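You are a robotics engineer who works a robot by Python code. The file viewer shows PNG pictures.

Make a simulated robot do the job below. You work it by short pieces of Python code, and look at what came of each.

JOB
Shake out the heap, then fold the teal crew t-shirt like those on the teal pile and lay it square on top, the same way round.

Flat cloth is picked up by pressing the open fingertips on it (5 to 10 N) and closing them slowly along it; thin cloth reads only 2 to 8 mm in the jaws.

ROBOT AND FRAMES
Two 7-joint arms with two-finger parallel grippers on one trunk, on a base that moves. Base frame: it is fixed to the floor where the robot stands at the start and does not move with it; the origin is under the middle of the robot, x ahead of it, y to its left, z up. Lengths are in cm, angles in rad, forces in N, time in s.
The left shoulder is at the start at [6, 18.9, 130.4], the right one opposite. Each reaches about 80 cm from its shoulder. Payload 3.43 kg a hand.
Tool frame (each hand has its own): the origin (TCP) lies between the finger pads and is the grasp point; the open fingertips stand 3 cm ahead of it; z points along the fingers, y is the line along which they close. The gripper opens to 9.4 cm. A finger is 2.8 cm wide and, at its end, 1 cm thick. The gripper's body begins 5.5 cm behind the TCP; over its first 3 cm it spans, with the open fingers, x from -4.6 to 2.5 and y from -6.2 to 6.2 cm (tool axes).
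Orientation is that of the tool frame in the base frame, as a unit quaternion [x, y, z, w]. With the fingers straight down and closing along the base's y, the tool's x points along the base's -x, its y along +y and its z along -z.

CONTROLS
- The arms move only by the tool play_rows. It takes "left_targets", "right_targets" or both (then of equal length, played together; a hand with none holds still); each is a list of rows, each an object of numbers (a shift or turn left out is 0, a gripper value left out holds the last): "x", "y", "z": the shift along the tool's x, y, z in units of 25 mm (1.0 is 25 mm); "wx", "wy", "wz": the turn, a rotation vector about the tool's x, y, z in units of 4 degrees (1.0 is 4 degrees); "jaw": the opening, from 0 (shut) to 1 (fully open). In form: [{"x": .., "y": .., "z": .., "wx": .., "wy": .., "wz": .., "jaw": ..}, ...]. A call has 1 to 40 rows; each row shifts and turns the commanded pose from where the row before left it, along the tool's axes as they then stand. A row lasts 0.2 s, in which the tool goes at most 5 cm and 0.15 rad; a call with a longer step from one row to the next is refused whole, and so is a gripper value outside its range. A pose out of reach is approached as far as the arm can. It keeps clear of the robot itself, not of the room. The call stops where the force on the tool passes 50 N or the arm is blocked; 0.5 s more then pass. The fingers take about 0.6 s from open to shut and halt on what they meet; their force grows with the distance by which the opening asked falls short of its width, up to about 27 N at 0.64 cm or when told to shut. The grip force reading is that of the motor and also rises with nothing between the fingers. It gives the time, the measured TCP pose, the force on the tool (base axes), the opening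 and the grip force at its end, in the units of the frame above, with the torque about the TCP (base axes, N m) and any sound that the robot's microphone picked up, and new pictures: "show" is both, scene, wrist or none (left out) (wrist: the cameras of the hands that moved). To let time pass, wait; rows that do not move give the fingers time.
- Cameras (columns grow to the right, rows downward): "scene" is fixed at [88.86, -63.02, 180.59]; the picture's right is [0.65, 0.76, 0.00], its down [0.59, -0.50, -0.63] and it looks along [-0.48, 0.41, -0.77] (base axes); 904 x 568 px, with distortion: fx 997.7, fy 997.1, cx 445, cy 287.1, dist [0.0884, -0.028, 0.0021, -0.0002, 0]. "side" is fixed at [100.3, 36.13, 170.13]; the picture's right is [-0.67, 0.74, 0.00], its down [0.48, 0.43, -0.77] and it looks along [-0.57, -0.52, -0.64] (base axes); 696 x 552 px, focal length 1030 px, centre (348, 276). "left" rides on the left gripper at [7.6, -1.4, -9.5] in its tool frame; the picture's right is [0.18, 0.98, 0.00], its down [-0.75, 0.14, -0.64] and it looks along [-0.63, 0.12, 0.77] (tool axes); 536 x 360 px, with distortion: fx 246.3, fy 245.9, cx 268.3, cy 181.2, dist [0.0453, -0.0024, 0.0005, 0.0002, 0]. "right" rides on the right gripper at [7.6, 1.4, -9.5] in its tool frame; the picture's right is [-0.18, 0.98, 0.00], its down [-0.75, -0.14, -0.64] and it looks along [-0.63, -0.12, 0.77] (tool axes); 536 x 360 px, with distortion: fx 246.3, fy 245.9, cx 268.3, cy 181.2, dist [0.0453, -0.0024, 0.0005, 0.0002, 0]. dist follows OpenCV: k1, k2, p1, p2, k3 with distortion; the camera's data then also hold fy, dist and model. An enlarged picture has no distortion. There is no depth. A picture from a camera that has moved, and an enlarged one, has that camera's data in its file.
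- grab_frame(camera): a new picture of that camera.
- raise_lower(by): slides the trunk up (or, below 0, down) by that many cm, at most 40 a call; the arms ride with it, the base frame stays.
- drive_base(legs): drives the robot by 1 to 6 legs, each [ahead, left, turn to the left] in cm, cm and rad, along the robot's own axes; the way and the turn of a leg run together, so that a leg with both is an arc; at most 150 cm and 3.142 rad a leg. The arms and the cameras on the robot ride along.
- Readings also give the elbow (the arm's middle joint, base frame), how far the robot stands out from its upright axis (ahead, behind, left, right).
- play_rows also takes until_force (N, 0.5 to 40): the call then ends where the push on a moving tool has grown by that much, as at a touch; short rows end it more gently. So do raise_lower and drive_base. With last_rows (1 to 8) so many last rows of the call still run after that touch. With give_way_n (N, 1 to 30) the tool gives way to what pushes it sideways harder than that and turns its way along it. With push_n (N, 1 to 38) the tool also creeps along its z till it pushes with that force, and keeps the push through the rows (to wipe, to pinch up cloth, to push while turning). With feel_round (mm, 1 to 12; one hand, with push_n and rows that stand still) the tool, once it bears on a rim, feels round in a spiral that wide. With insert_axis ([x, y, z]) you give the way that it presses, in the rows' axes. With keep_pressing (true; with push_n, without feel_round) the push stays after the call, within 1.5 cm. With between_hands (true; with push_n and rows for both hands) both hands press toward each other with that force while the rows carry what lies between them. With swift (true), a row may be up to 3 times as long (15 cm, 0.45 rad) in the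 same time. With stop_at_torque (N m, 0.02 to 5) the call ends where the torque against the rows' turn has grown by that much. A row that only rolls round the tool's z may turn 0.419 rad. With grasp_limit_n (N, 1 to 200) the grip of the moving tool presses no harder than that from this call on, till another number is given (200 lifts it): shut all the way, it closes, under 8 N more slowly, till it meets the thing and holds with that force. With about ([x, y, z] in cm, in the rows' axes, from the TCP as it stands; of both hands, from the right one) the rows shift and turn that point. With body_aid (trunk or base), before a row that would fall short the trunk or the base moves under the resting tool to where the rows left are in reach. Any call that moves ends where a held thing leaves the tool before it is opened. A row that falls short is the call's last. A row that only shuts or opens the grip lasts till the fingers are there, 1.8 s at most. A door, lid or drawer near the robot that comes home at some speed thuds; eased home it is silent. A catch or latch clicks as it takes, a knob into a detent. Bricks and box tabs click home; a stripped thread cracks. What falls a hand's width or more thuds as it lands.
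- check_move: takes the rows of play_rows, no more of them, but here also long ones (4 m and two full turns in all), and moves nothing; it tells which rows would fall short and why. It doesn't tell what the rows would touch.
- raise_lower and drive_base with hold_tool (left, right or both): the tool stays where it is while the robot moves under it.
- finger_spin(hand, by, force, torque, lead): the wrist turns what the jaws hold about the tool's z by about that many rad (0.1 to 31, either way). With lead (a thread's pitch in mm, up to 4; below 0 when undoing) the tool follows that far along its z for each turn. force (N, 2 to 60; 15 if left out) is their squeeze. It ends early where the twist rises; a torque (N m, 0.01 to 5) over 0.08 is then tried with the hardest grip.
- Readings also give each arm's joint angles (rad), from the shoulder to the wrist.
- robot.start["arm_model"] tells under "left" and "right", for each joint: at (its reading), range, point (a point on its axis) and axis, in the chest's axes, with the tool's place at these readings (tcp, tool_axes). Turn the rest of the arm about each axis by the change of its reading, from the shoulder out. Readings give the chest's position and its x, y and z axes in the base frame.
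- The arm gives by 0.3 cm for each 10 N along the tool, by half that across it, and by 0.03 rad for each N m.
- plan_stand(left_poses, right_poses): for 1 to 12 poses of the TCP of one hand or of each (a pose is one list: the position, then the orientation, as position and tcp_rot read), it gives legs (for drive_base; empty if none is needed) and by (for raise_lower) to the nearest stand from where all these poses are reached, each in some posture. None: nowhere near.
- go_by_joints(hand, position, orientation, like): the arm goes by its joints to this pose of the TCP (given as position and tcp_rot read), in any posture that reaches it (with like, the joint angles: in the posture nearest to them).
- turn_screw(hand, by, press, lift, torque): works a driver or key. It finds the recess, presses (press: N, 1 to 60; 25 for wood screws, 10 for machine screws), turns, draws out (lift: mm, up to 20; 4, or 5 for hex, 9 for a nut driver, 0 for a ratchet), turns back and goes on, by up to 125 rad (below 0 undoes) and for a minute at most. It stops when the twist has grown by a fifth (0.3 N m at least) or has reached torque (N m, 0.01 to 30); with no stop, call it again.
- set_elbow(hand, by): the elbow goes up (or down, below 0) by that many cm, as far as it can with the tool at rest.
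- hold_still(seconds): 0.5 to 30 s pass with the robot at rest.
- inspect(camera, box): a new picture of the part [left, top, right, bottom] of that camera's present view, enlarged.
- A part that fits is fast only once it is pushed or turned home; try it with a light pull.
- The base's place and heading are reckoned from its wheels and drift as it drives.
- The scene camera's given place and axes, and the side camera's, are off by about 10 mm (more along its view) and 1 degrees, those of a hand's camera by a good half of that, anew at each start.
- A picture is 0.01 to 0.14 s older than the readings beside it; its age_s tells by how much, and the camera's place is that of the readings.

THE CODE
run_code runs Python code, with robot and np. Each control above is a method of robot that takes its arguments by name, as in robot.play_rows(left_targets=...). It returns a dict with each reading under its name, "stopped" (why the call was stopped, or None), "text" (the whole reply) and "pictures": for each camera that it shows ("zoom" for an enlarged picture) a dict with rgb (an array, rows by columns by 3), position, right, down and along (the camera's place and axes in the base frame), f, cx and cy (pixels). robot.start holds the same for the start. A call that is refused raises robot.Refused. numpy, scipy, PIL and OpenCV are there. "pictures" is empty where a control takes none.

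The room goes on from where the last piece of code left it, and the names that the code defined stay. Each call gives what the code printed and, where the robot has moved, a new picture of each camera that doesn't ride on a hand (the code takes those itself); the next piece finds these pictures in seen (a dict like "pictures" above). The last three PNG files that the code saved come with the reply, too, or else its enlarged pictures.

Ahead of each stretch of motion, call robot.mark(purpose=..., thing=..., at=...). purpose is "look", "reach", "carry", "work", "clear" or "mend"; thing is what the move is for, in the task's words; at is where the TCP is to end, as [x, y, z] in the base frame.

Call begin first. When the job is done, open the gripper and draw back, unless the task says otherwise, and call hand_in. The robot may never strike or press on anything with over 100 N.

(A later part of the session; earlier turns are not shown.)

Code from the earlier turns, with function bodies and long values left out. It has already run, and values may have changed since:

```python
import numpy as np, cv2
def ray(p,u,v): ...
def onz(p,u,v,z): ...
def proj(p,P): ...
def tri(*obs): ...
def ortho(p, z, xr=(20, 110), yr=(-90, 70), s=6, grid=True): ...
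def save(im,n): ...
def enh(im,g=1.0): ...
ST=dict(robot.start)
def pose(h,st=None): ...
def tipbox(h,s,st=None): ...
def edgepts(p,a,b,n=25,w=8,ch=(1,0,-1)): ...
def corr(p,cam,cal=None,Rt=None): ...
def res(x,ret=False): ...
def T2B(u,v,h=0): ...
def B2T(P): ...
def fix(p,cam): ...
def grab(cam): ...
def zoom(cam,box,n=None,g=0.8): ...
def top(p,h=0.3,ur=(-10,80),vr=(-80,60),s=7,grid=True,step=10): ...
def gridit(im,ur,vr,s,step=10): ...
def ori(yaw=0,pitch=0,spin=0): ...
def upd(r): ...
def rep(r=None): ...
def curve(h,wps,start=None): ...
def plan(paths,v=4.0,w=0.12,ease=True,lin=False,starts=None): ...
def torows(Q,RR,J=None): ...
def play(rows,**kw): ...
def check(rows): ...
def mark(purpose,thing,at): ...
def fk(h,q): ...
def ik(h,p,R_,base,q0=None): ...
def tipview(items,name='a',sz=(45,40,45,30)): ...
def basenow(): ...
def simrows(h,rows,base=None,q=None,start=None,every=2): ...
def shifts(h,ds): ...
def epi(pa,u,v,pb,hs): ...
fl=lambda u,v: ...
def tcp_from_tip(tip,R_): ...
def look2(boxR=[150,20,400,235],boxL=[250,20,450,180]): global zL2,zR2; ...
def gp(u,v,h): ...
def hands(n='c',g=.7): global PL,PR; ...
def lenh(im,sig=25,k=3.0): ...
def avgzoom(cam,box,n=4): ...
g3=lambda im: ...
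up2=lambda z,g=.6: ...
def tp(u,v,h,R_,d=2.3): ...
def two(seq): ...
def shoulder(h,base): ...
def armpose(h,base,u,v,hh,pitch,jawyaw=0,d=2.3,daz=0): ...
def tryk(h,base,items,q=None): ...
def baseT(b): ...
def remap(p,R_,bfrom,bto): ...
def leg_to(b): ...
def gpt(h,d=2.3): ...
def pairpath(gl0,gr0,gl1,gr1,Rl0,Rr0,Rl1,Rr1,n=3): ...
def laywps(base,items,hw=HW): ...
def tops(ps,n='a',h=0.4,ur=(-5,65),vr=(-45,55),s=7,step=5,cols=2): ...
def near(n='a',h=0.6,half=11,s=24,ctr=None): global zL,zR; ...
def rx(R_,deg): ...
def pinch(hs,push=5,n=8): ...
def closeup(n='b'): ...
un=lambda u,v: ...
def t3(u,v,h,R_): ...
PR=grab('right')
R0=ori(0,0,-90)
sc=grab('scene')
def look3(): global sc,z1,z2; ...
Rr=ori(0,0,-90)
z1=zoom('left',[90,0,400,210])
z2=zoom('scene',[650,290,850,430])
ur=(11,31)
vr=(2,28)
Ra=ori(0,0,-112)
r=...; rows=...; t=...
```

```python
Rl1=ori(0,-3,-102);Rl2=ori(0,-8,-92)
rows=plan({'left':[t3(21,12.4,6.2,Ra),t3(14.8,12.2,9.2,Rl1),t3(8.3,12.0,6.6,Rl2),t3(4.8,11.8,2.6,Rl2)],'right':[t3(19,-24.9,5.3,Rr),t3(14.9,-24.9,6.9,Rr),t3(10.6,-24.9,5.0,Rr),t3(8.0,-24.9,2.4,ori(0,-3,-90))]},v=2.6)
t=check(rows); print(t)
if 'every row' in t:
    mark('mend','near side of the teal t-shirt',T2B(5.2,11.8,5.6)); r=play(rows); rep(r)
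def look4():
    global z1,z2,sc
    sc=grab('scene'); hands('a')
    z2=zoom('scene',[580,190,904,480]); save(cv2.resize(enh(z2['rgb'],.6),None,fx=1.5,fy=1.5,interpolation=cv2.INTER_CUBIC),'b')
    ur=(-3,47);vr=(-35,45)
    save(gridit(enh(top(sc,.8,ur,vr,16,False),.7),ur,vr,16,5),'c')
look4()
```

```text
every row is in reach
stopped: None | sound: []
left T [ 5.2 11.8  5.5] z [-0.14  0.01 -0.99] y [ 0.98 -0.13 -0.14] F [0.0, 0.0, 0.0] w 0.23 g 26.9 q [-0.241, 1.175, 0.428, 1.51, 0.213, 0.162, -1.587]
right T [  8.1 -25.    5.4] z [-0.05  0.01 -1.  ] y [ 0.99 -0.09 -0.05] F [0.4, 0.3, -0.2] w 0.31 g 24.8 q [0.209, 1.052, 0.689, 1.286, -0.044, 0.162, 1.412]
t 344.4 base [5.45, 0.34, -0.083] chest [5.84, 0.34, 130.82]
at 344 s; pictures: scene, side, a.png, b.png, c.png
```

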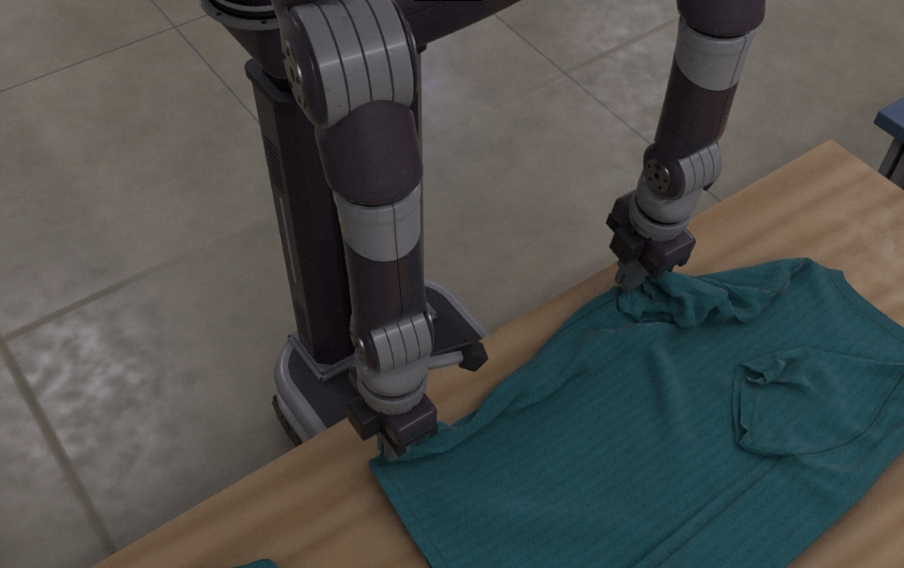

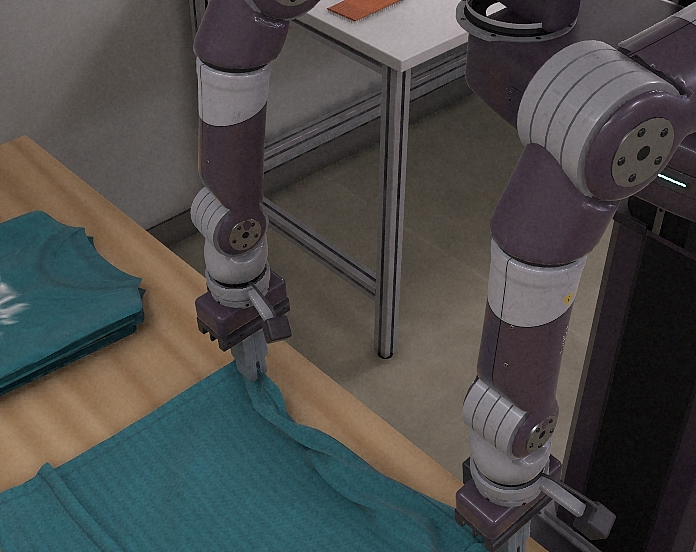

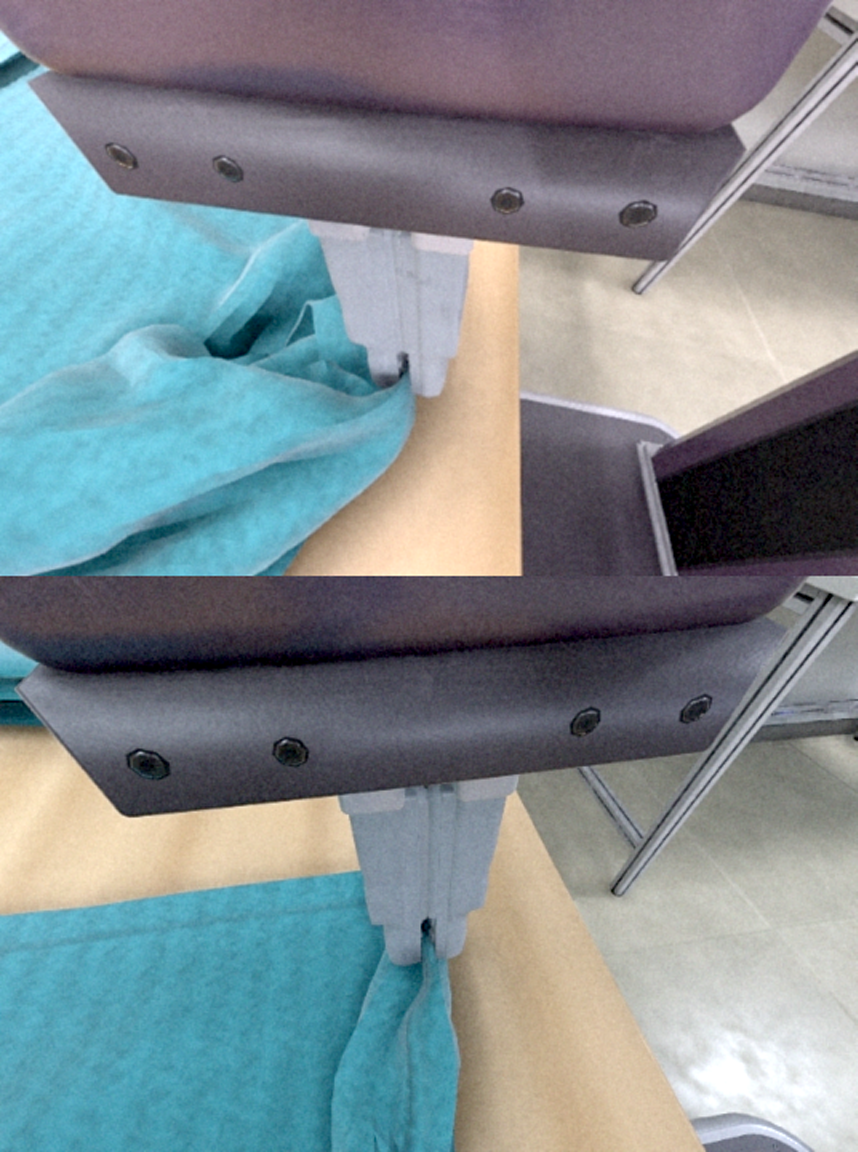

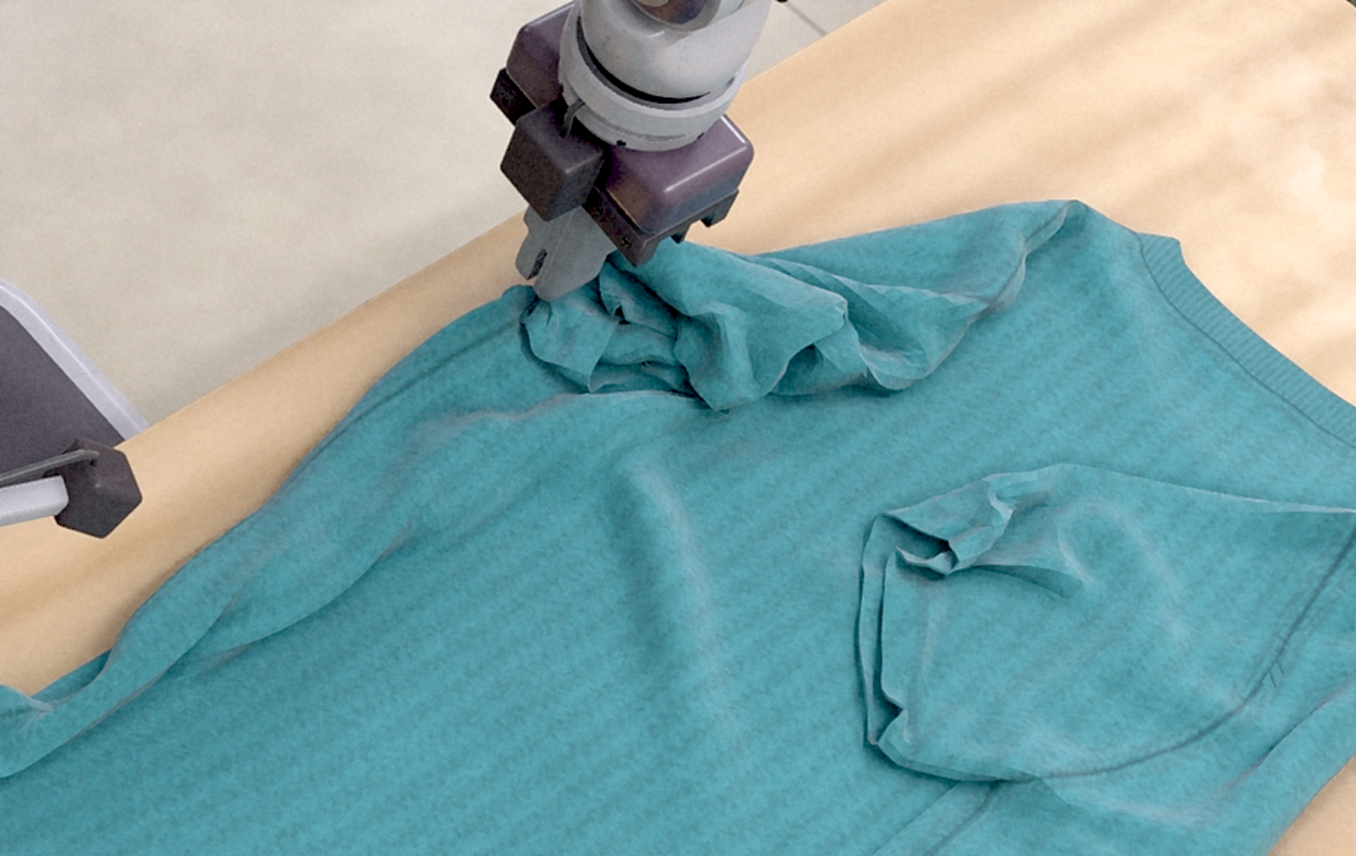

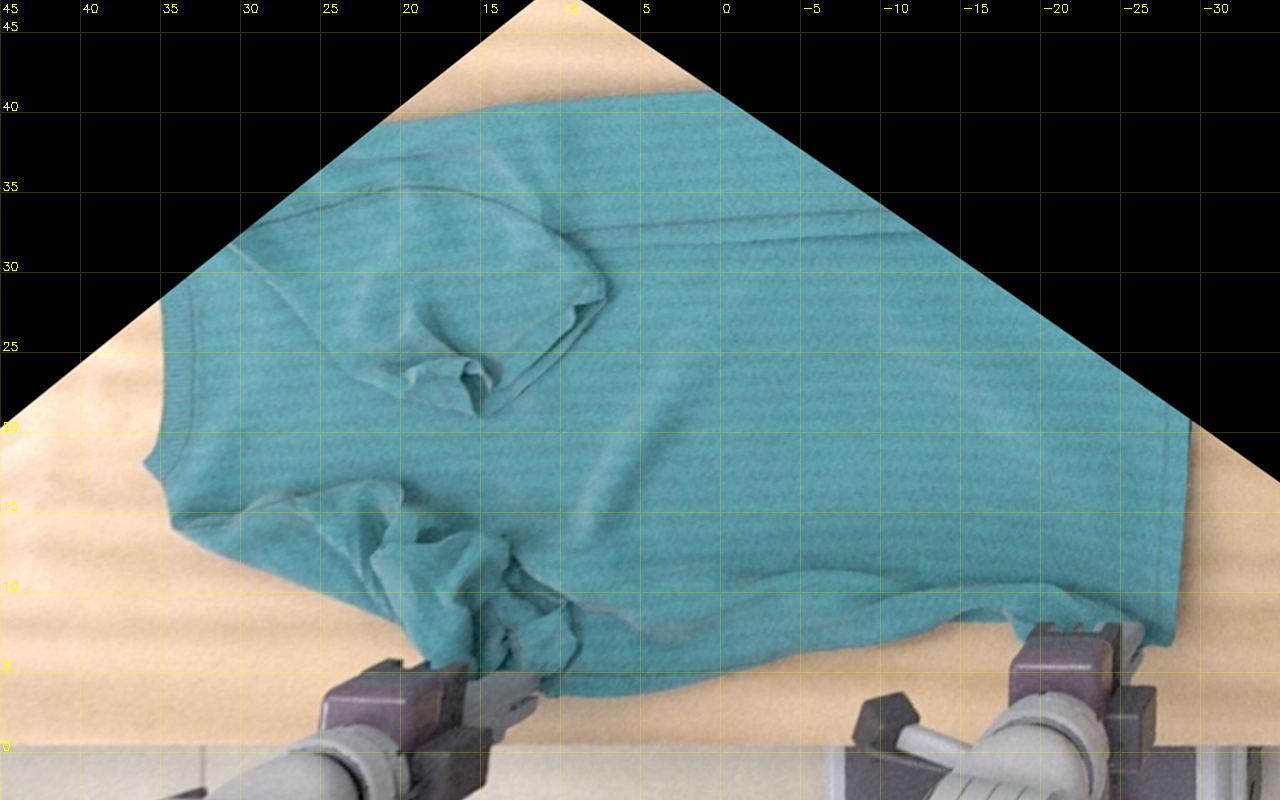

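```python
Rl=pose('left')[1]
mark('mend','near sleeve of the teal t-shirt',T2B(10,19,11))
r=play({'left':[{'jaw':0.2},{'jaw':0.36},{}]})
rows=plan({'left':[t3(4.8,12.0,5.0,Rl)+(0.36,),t3(7.0,15,7.6,ori(0,-6,-90))+(0.45,),t3(10.5,19.5,8.0,ori(0,-3,-90))+(0.6,)]},v=2.8)
t=check(rows); print(t)
if 'every row' in t: r=play(rows); rep(r)
z1=zoom('left',[90,0,450,240]); z2=zoom('scene',[590,230,830,370])
save(cv2.resize(enh(z1['rgb'][::-1,::-1],.7),None,fx=2.4,fy=2.4,interpolation=cv2.INTER_CUBIC),'a'); save(cv2.resize(enh(z2['rgb'],.6),None,fx=1.6,fy=1.6,interpolation=cv2.INTER_CUBIC),'b')
ur=(-1,23);vr=(4,32)
save(np.hstack([gridit(enh(top(z,2.0,ur,vr,26,False),.7),ur,vr,26,2) for z in (z1,z2)]),'c')
```

```text
every row is in reach
stopped: None | sound: []
left T [10.6 19.6 11. ] z [-0.05  0.   -1.  ] y [ 0.99 -0.09 -0.05] F [-0.2, 0.0, 0.1] w 5.73 g 0.0 q [-0.012, 1.04, 0.382, 1.567, 0.014, 0.201, -1.58]
right T [  8.1 -24.9   5.4] z [-0.05  0.01 -1.  ] y [ 0.99 -0.09 -0.05] F [0.1, 0.2, -0.2] w 0.31 g 25.0 q [0.209, 1.052, 0.689, 1.286, -0.042, 0.164, 1.41]
t 347.3 base [5.44, 0.34, -0.083] chest [5.84, 0.38, 130.82]
at 347 s; pictures: scene, side, a.png, b.png, c.png
```

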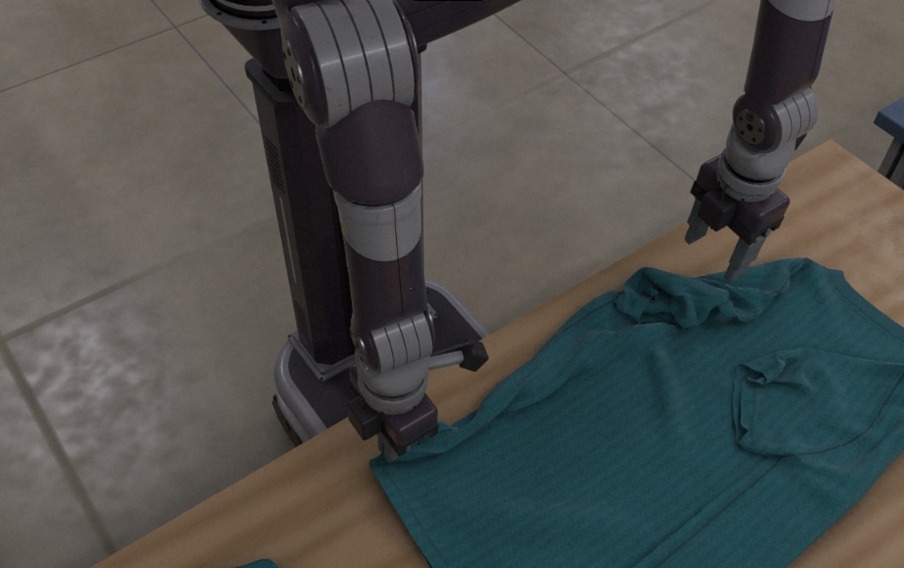

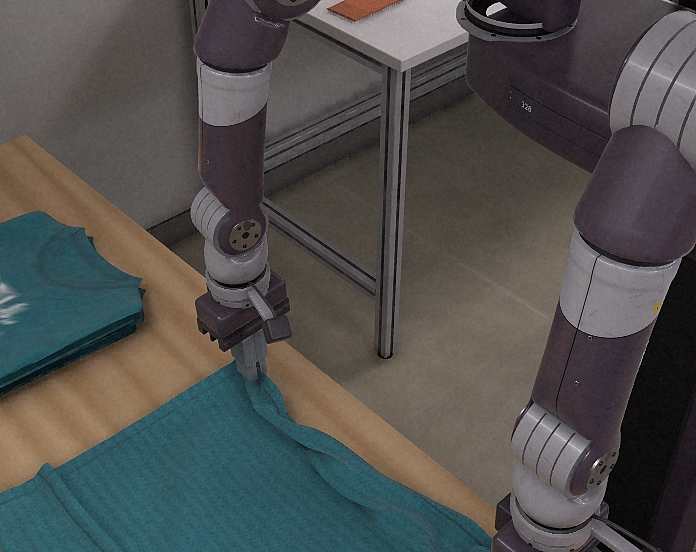

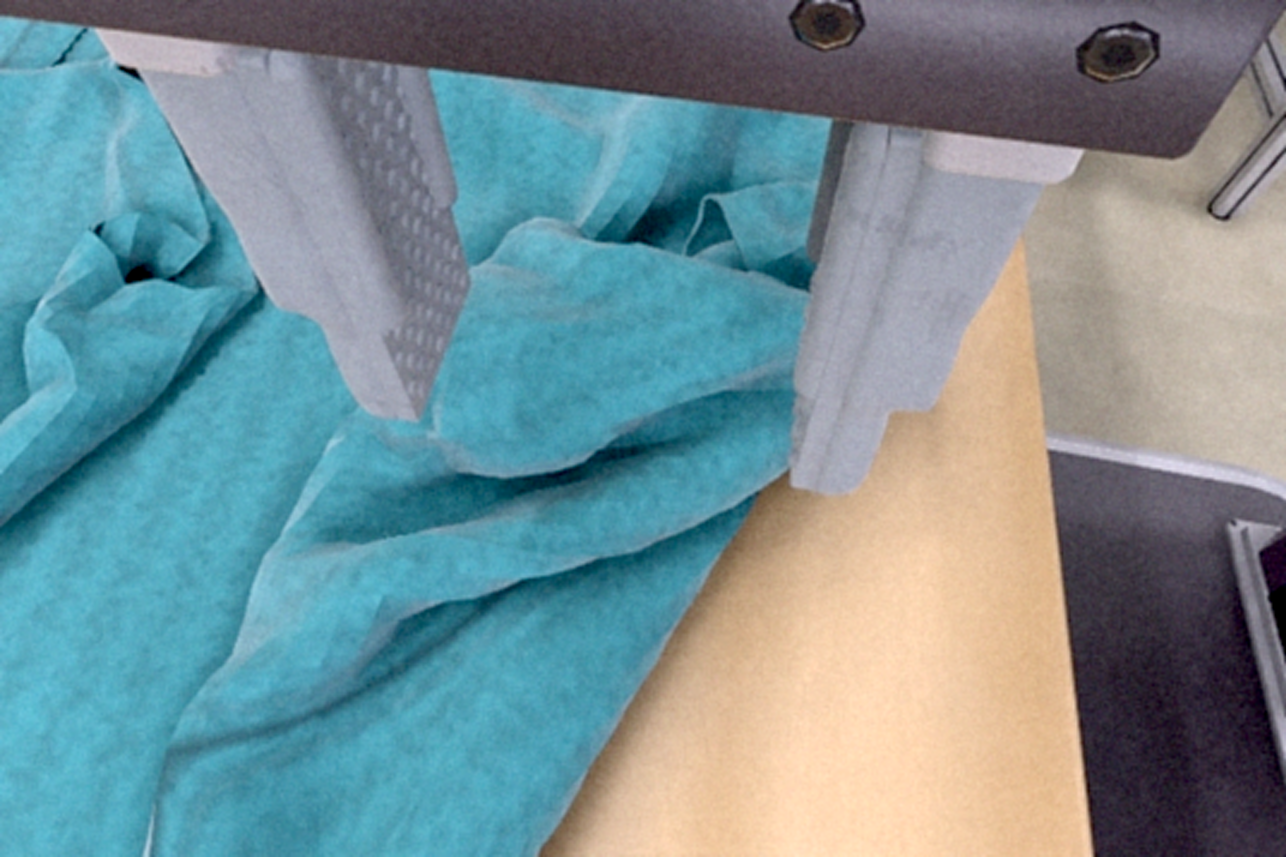

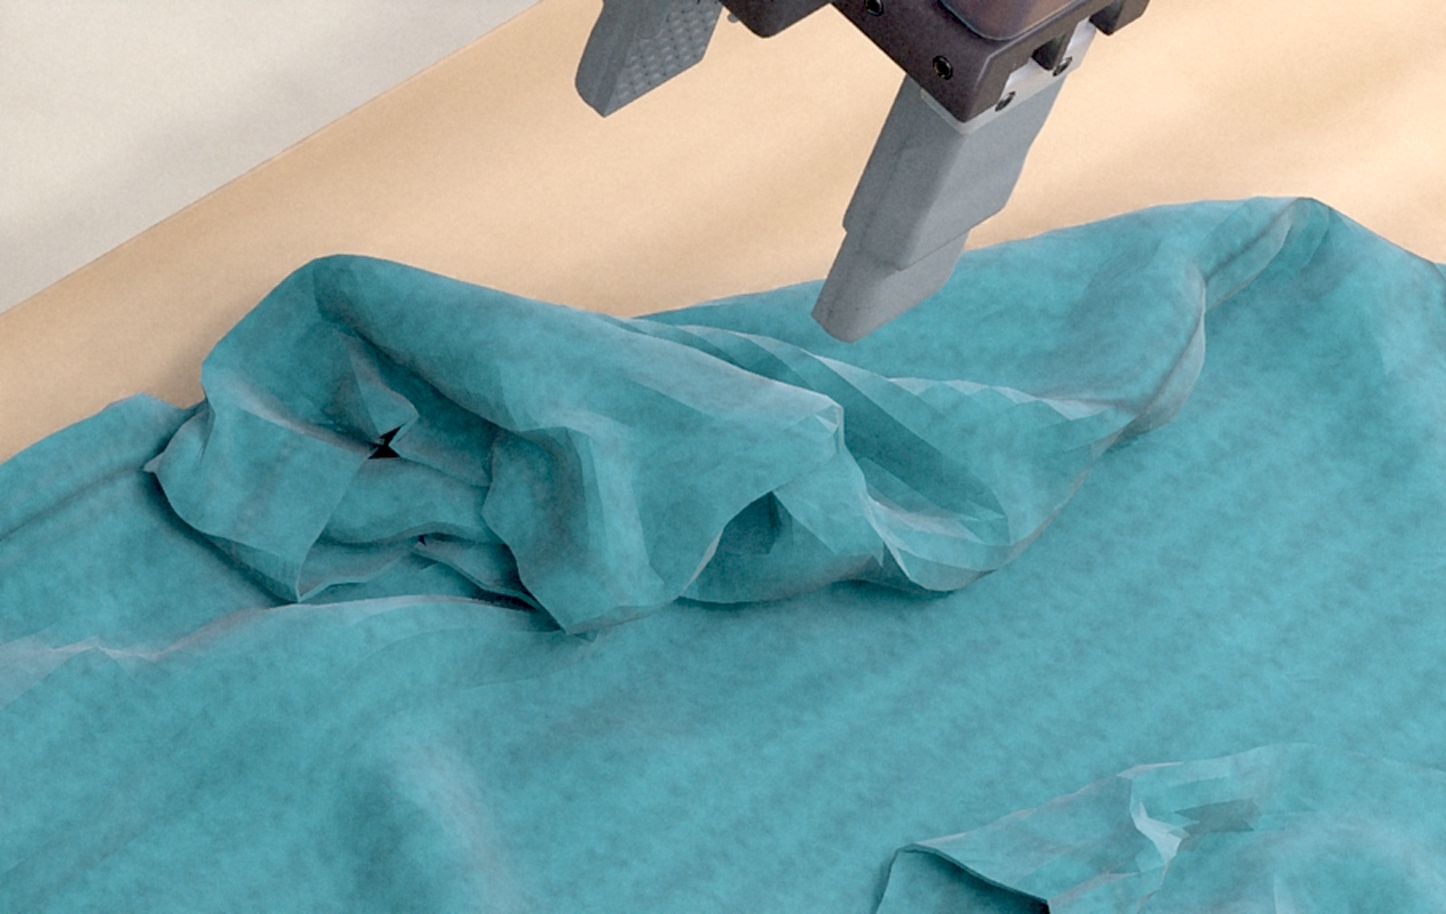

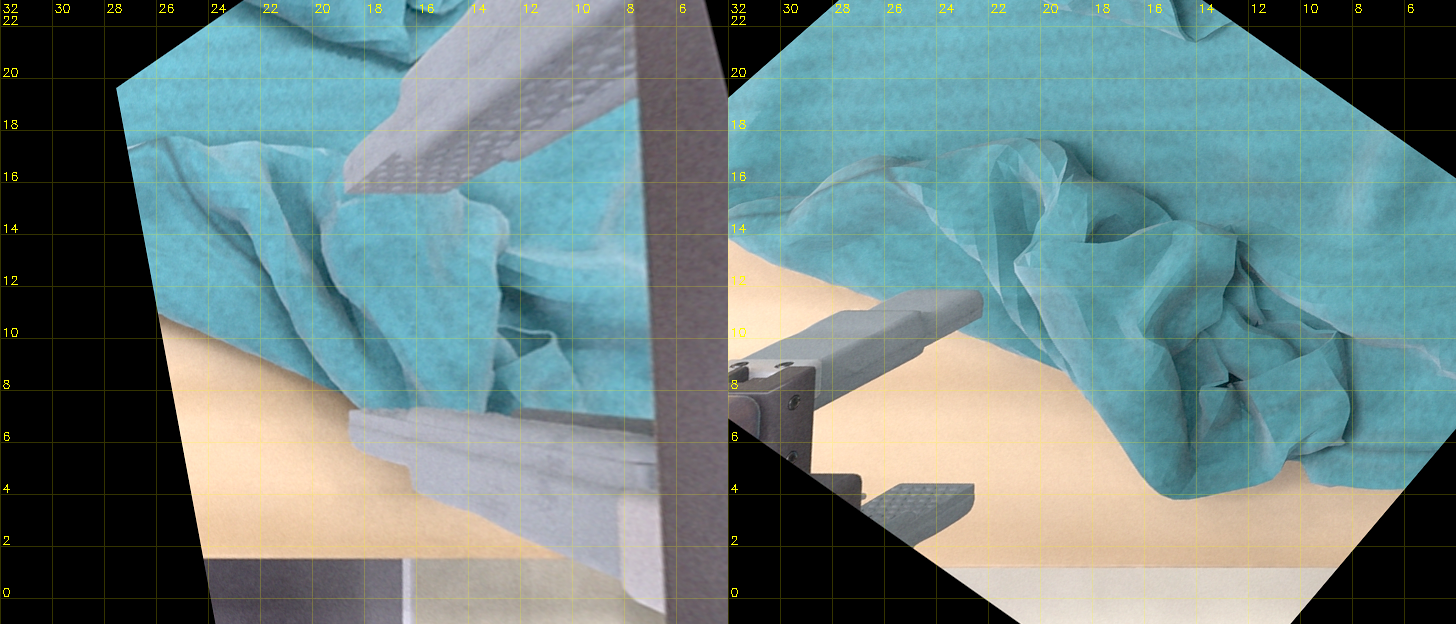

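```python
Rl=ori(0,-2,-90)
rows=plan({'left':[t3(13.6,15.3,5.2,Rl)+(0.52,),t3(13.8,14.9,1.3,Rl)+(0.52,)]},v=2.2)
t=check(rows); print(t)
if 'every row' in t:
    r=play(rows); rep(r)
    sh=shifts('left',[(-.3,0,0)]*3)
    for s_,j in zip(sh,(0.34,0.17,0.0)): s_['jaw']=j
    r=play({'left':sh+[{'jaw':0.0}]}); rep(r)
    if ST['left_gripper_width']>0.12:
        rows=plan({'left':[t3(12.3,15.8,5,Rl),t3(9.5,18.5,9.0,ori(0,-6,-90)),t3(5,21,9.0,ori(0,-10,-90))]},v=2.4)
        t=check(rows); print(t)
        if 'every row' in t: r=play(rows); rep(r)
look4()
```

```text
every row is in reach
stopped: None | sound: []
left T [14.  14.8  4.2] z [-0.04  0.   -1.  ] y [ 1.   -0.09 -0.04] F [-0.1, -0.1, 0.6] w 4.88 g 0.2 q [-0.129, 1.319, 0.309, 1.271, 0.024, 0.279, -1.471]
right T [  8.1 -24.9   5.4] z [-0.05  0.01 -1.  ] y [ 0.99 -0.09 -0.05] F [0.2, 0.3, -0.3] w 0.31 g 24.6 q [0.209, 1.052, 0.689, 1.286, -0.04, 0.164, 1.408]
t 349.0 base [5.44, 0.34, -0.083] chest [5.86, 0.37, 130.83]
stopped: None | sound: []
left T [13.  14.8  4.3] z [-0.03 -0.   -1.  ] y [ 1.   -0.09 -0.03] F [0.1, -0.3, 0.6] w 0.66 g 3.1 q [-0.131, 1.293, 0.335, 1.309, 0.042, 0.234, -1.489]
right T [  8.1 -24.9   5.4] z [-0.05  0.01 -1.  ] y [ 0.99 -0.09 -0.05] F [0.2, 0.1, -0.2] w 0.31 g 25.0 q [0.209, 1.052, 0.689, 1.286, -0.04, 0.164, 1.41]
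t 350.0 base [5.44, 0.34, -0.083] chest [5.86, 0.36, 130.82]
every row is in reach
stopped: None | sound: []
left T [ 5.5 21.1 12. ] z [-0.17  0.01 -0.99] y [ 0.98 -0.09 -0.17] F [-0.1, -0.2, -0.1] w 0.66 g 3.3 q [0.028, 0.967, 0.436, 1.662, -0.017, 0.246, -1.587]
right T [  8.1 -24.9   5.4] z [-0.05  0.01 -1.  ] y [ 0.99 -0.09 -0.05] F [0.2, 0.1, -0.3] w 0.31 g 24.9 q [0.209, 1.052, 0.689, 1.285, -0.04, 0.164, 1.41]
t 352.1 base [5.44, 0.34, -0.083] chest [5.81, 0.41, 130.81]
at 352 s; pictures: scene, side, a.png, b.png, c.png
```

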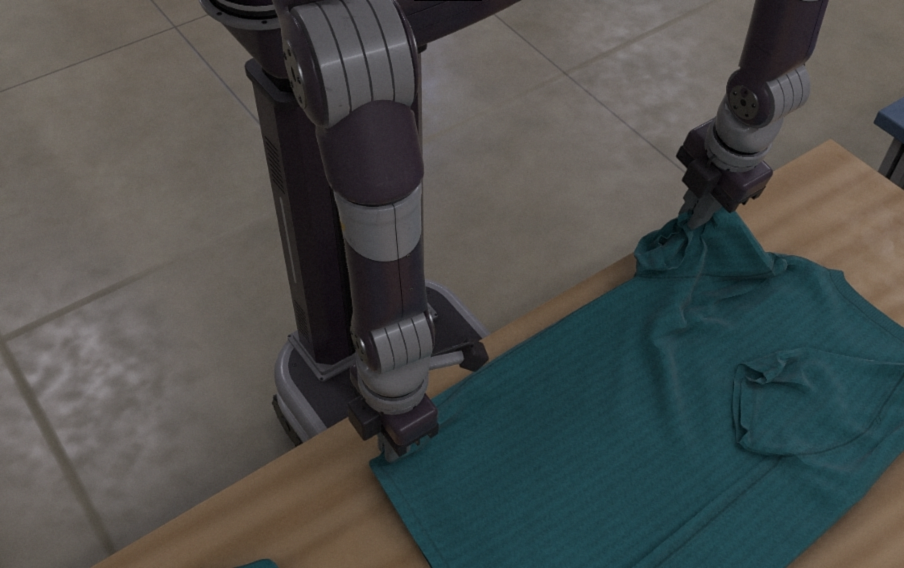

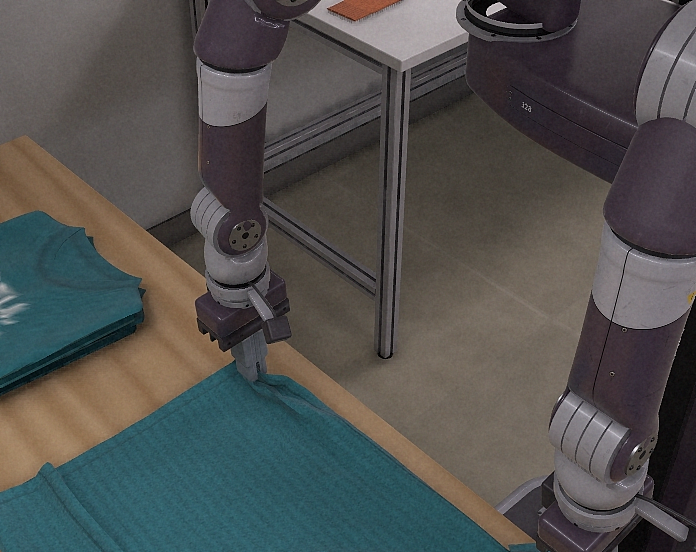

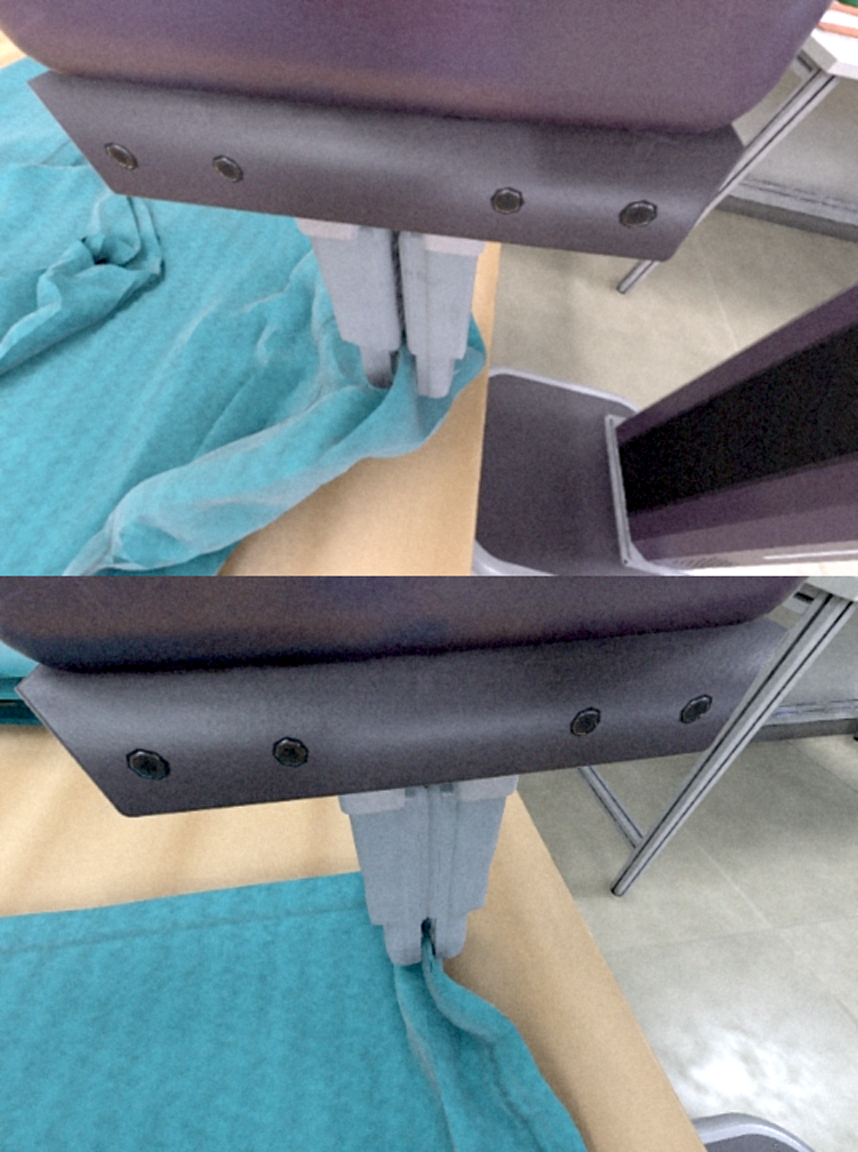

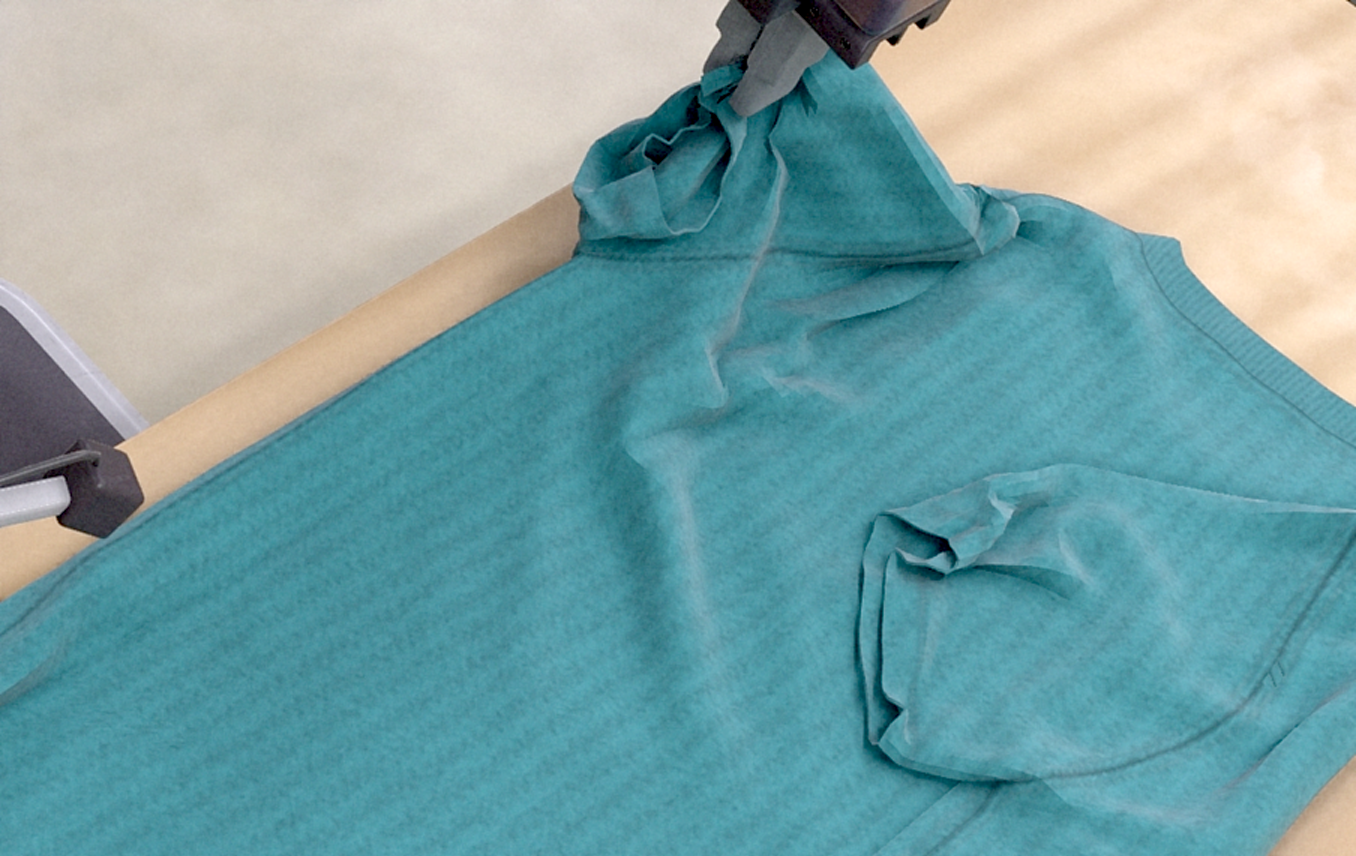

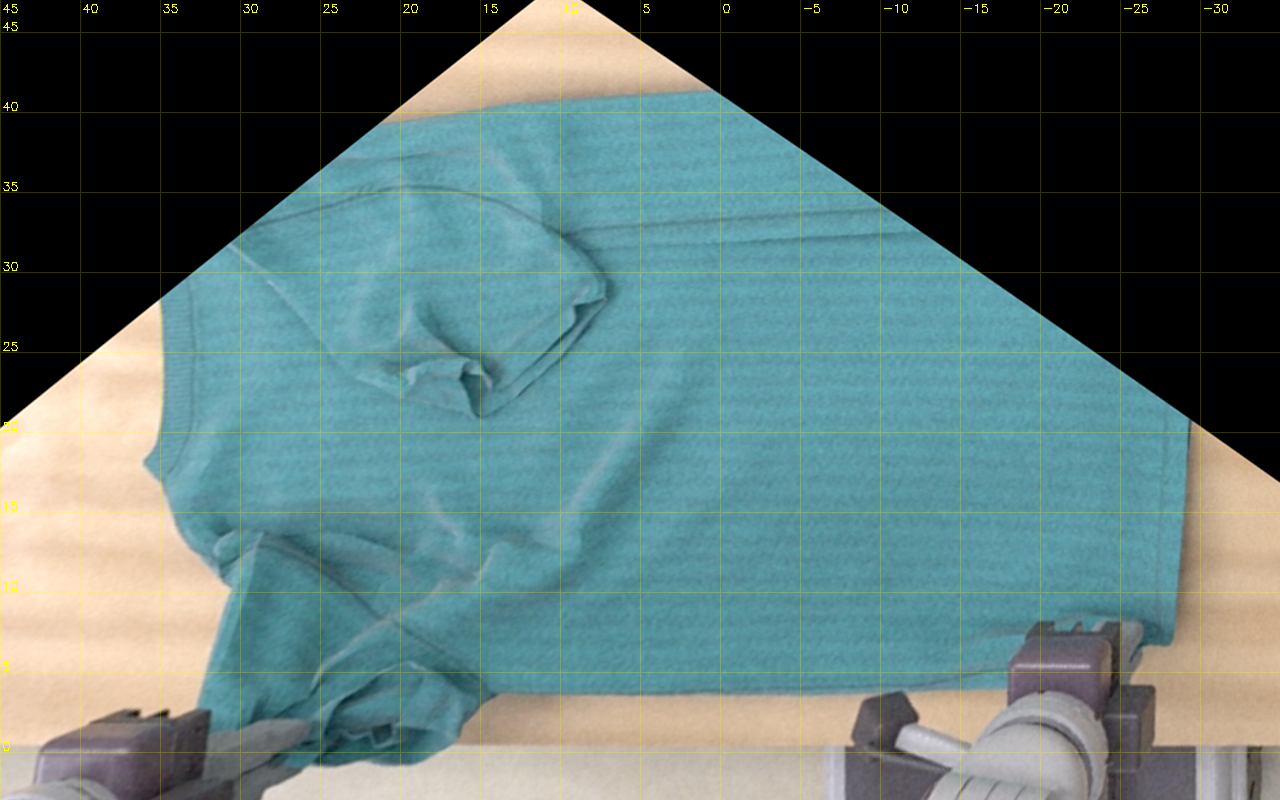

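```python
rows=plan({'left':[t3(1.5,22.3,7.4,ori(0,-14,-90)),t3(-1.5,23.2,5.2,ori(0,-19,-90))]},v=1.8)
t=check(rows); print(t)
if 'every row' in t: r=play(rows); rep(r)
look4()
```

```text
every row is in reach
stopped: None | sound: []
left T [-0.5 23.1  8. ] z [-0.33  0.04 -0.94] y [ 0.94 -0.08 -0.33] F [0.2, -1.0, 0.2] w 0.66 g 3.2 q [0.089, 1.089, 0.48, 1.62, -0.138, 0.286, -1.529]
right T [  8.1 -24.9   5.5] z [-0.05  0.01 -1.  ] y [ 0.99 -0.09 -0.05] F [0.0, 0.5, -0.2] w 0.31 g 25.0 q [0.209, 1.052, 0.688, 1.285, -0.04, 0.164, 1.408]
t 354.0 base [5.44, 0.34, -0.083] chest [5.82, 0.41, 130.81]
at 354 s; pictures: scene, side, a.png, b.png, c.png
```

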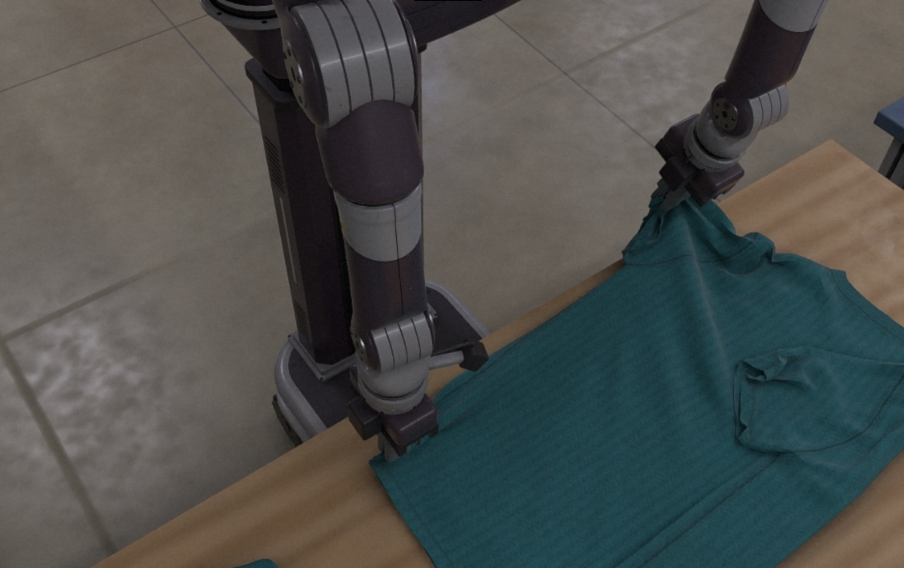

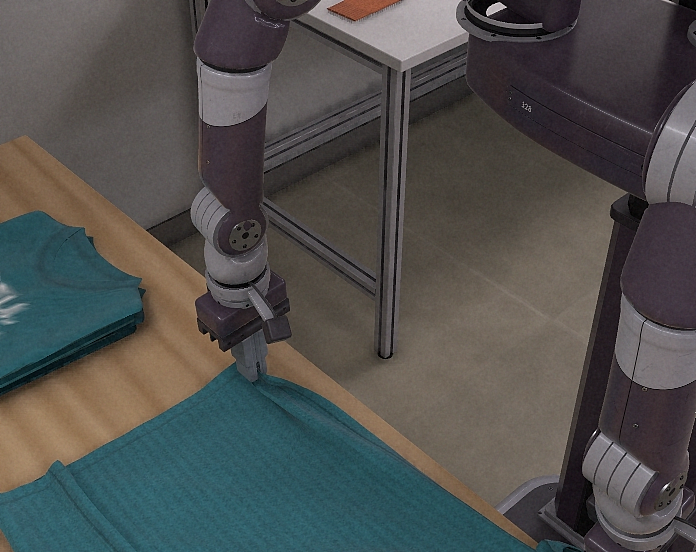

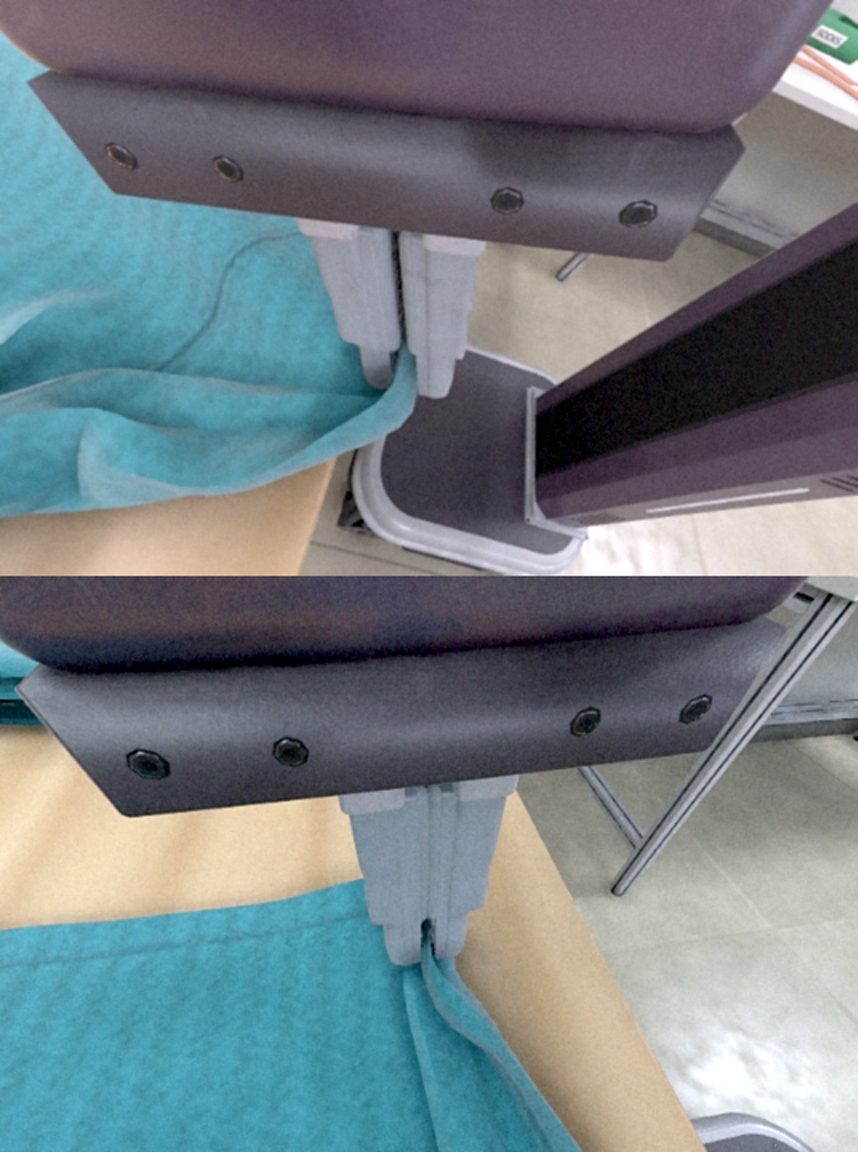

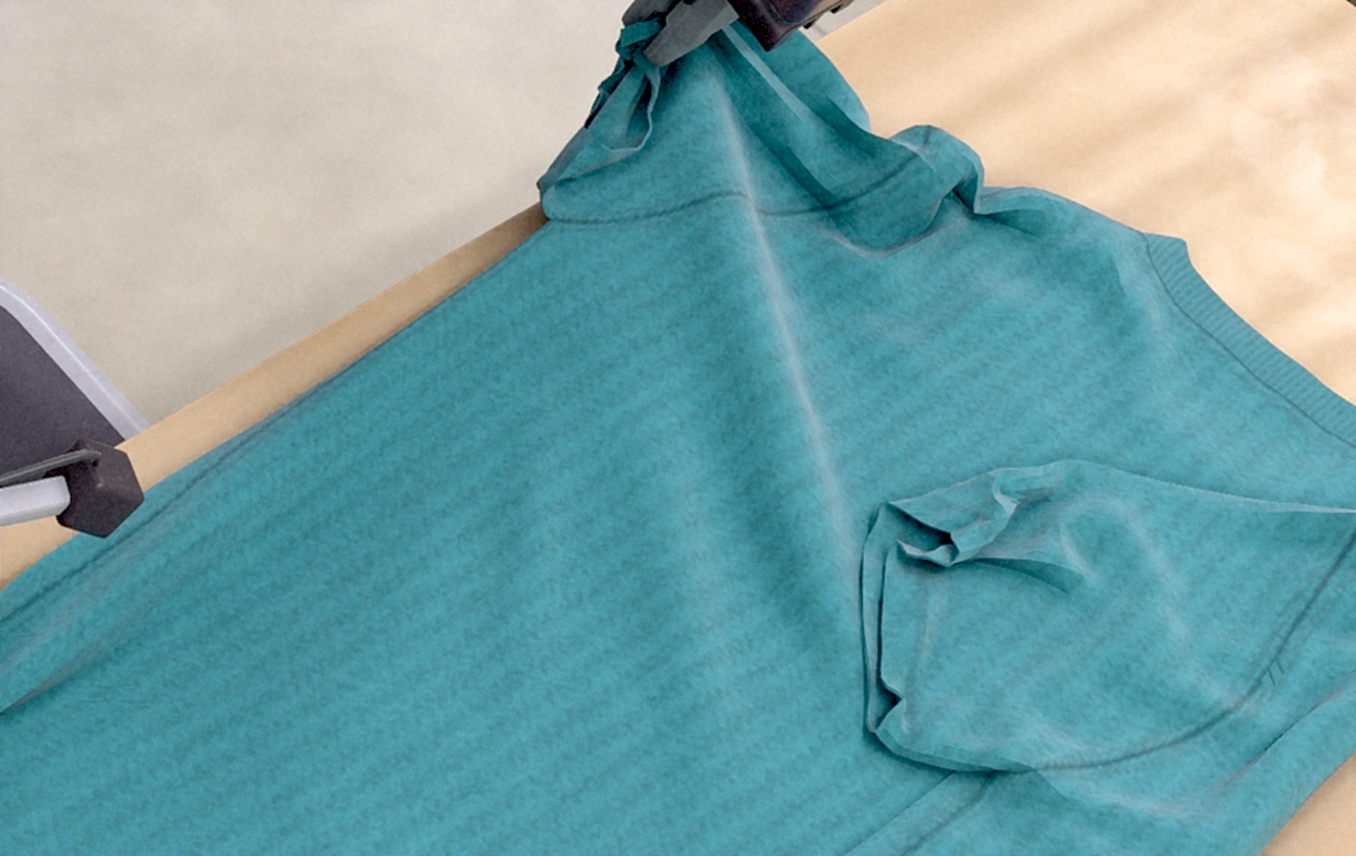

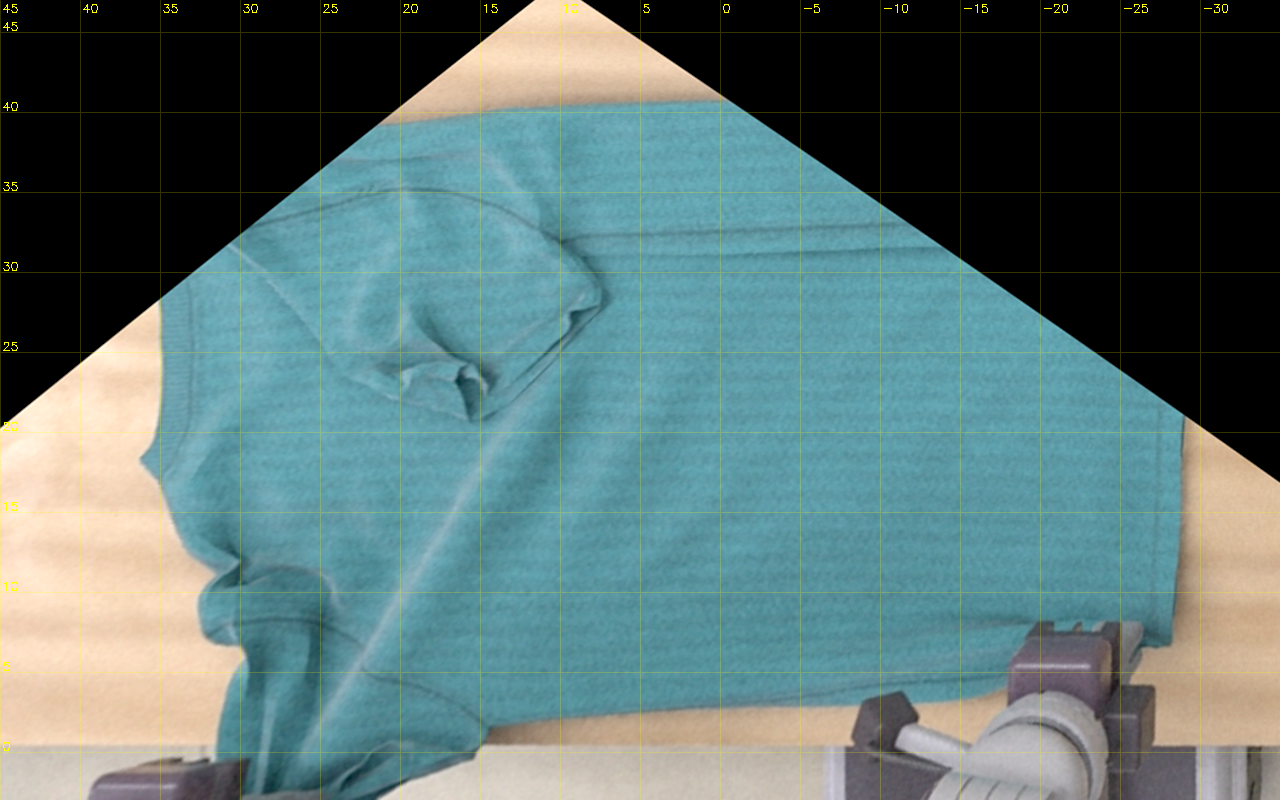

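```python
sd=grab('side'); ur=(0,47);vr=(-35,5)
save(np.hstack([gridit(enh(top(p,.8,ur,vr,16,False),.7),ur,vr,16,5) for p in (sd,PR)]),'a')
```

```text
at 354 s; pictures: a.png
```

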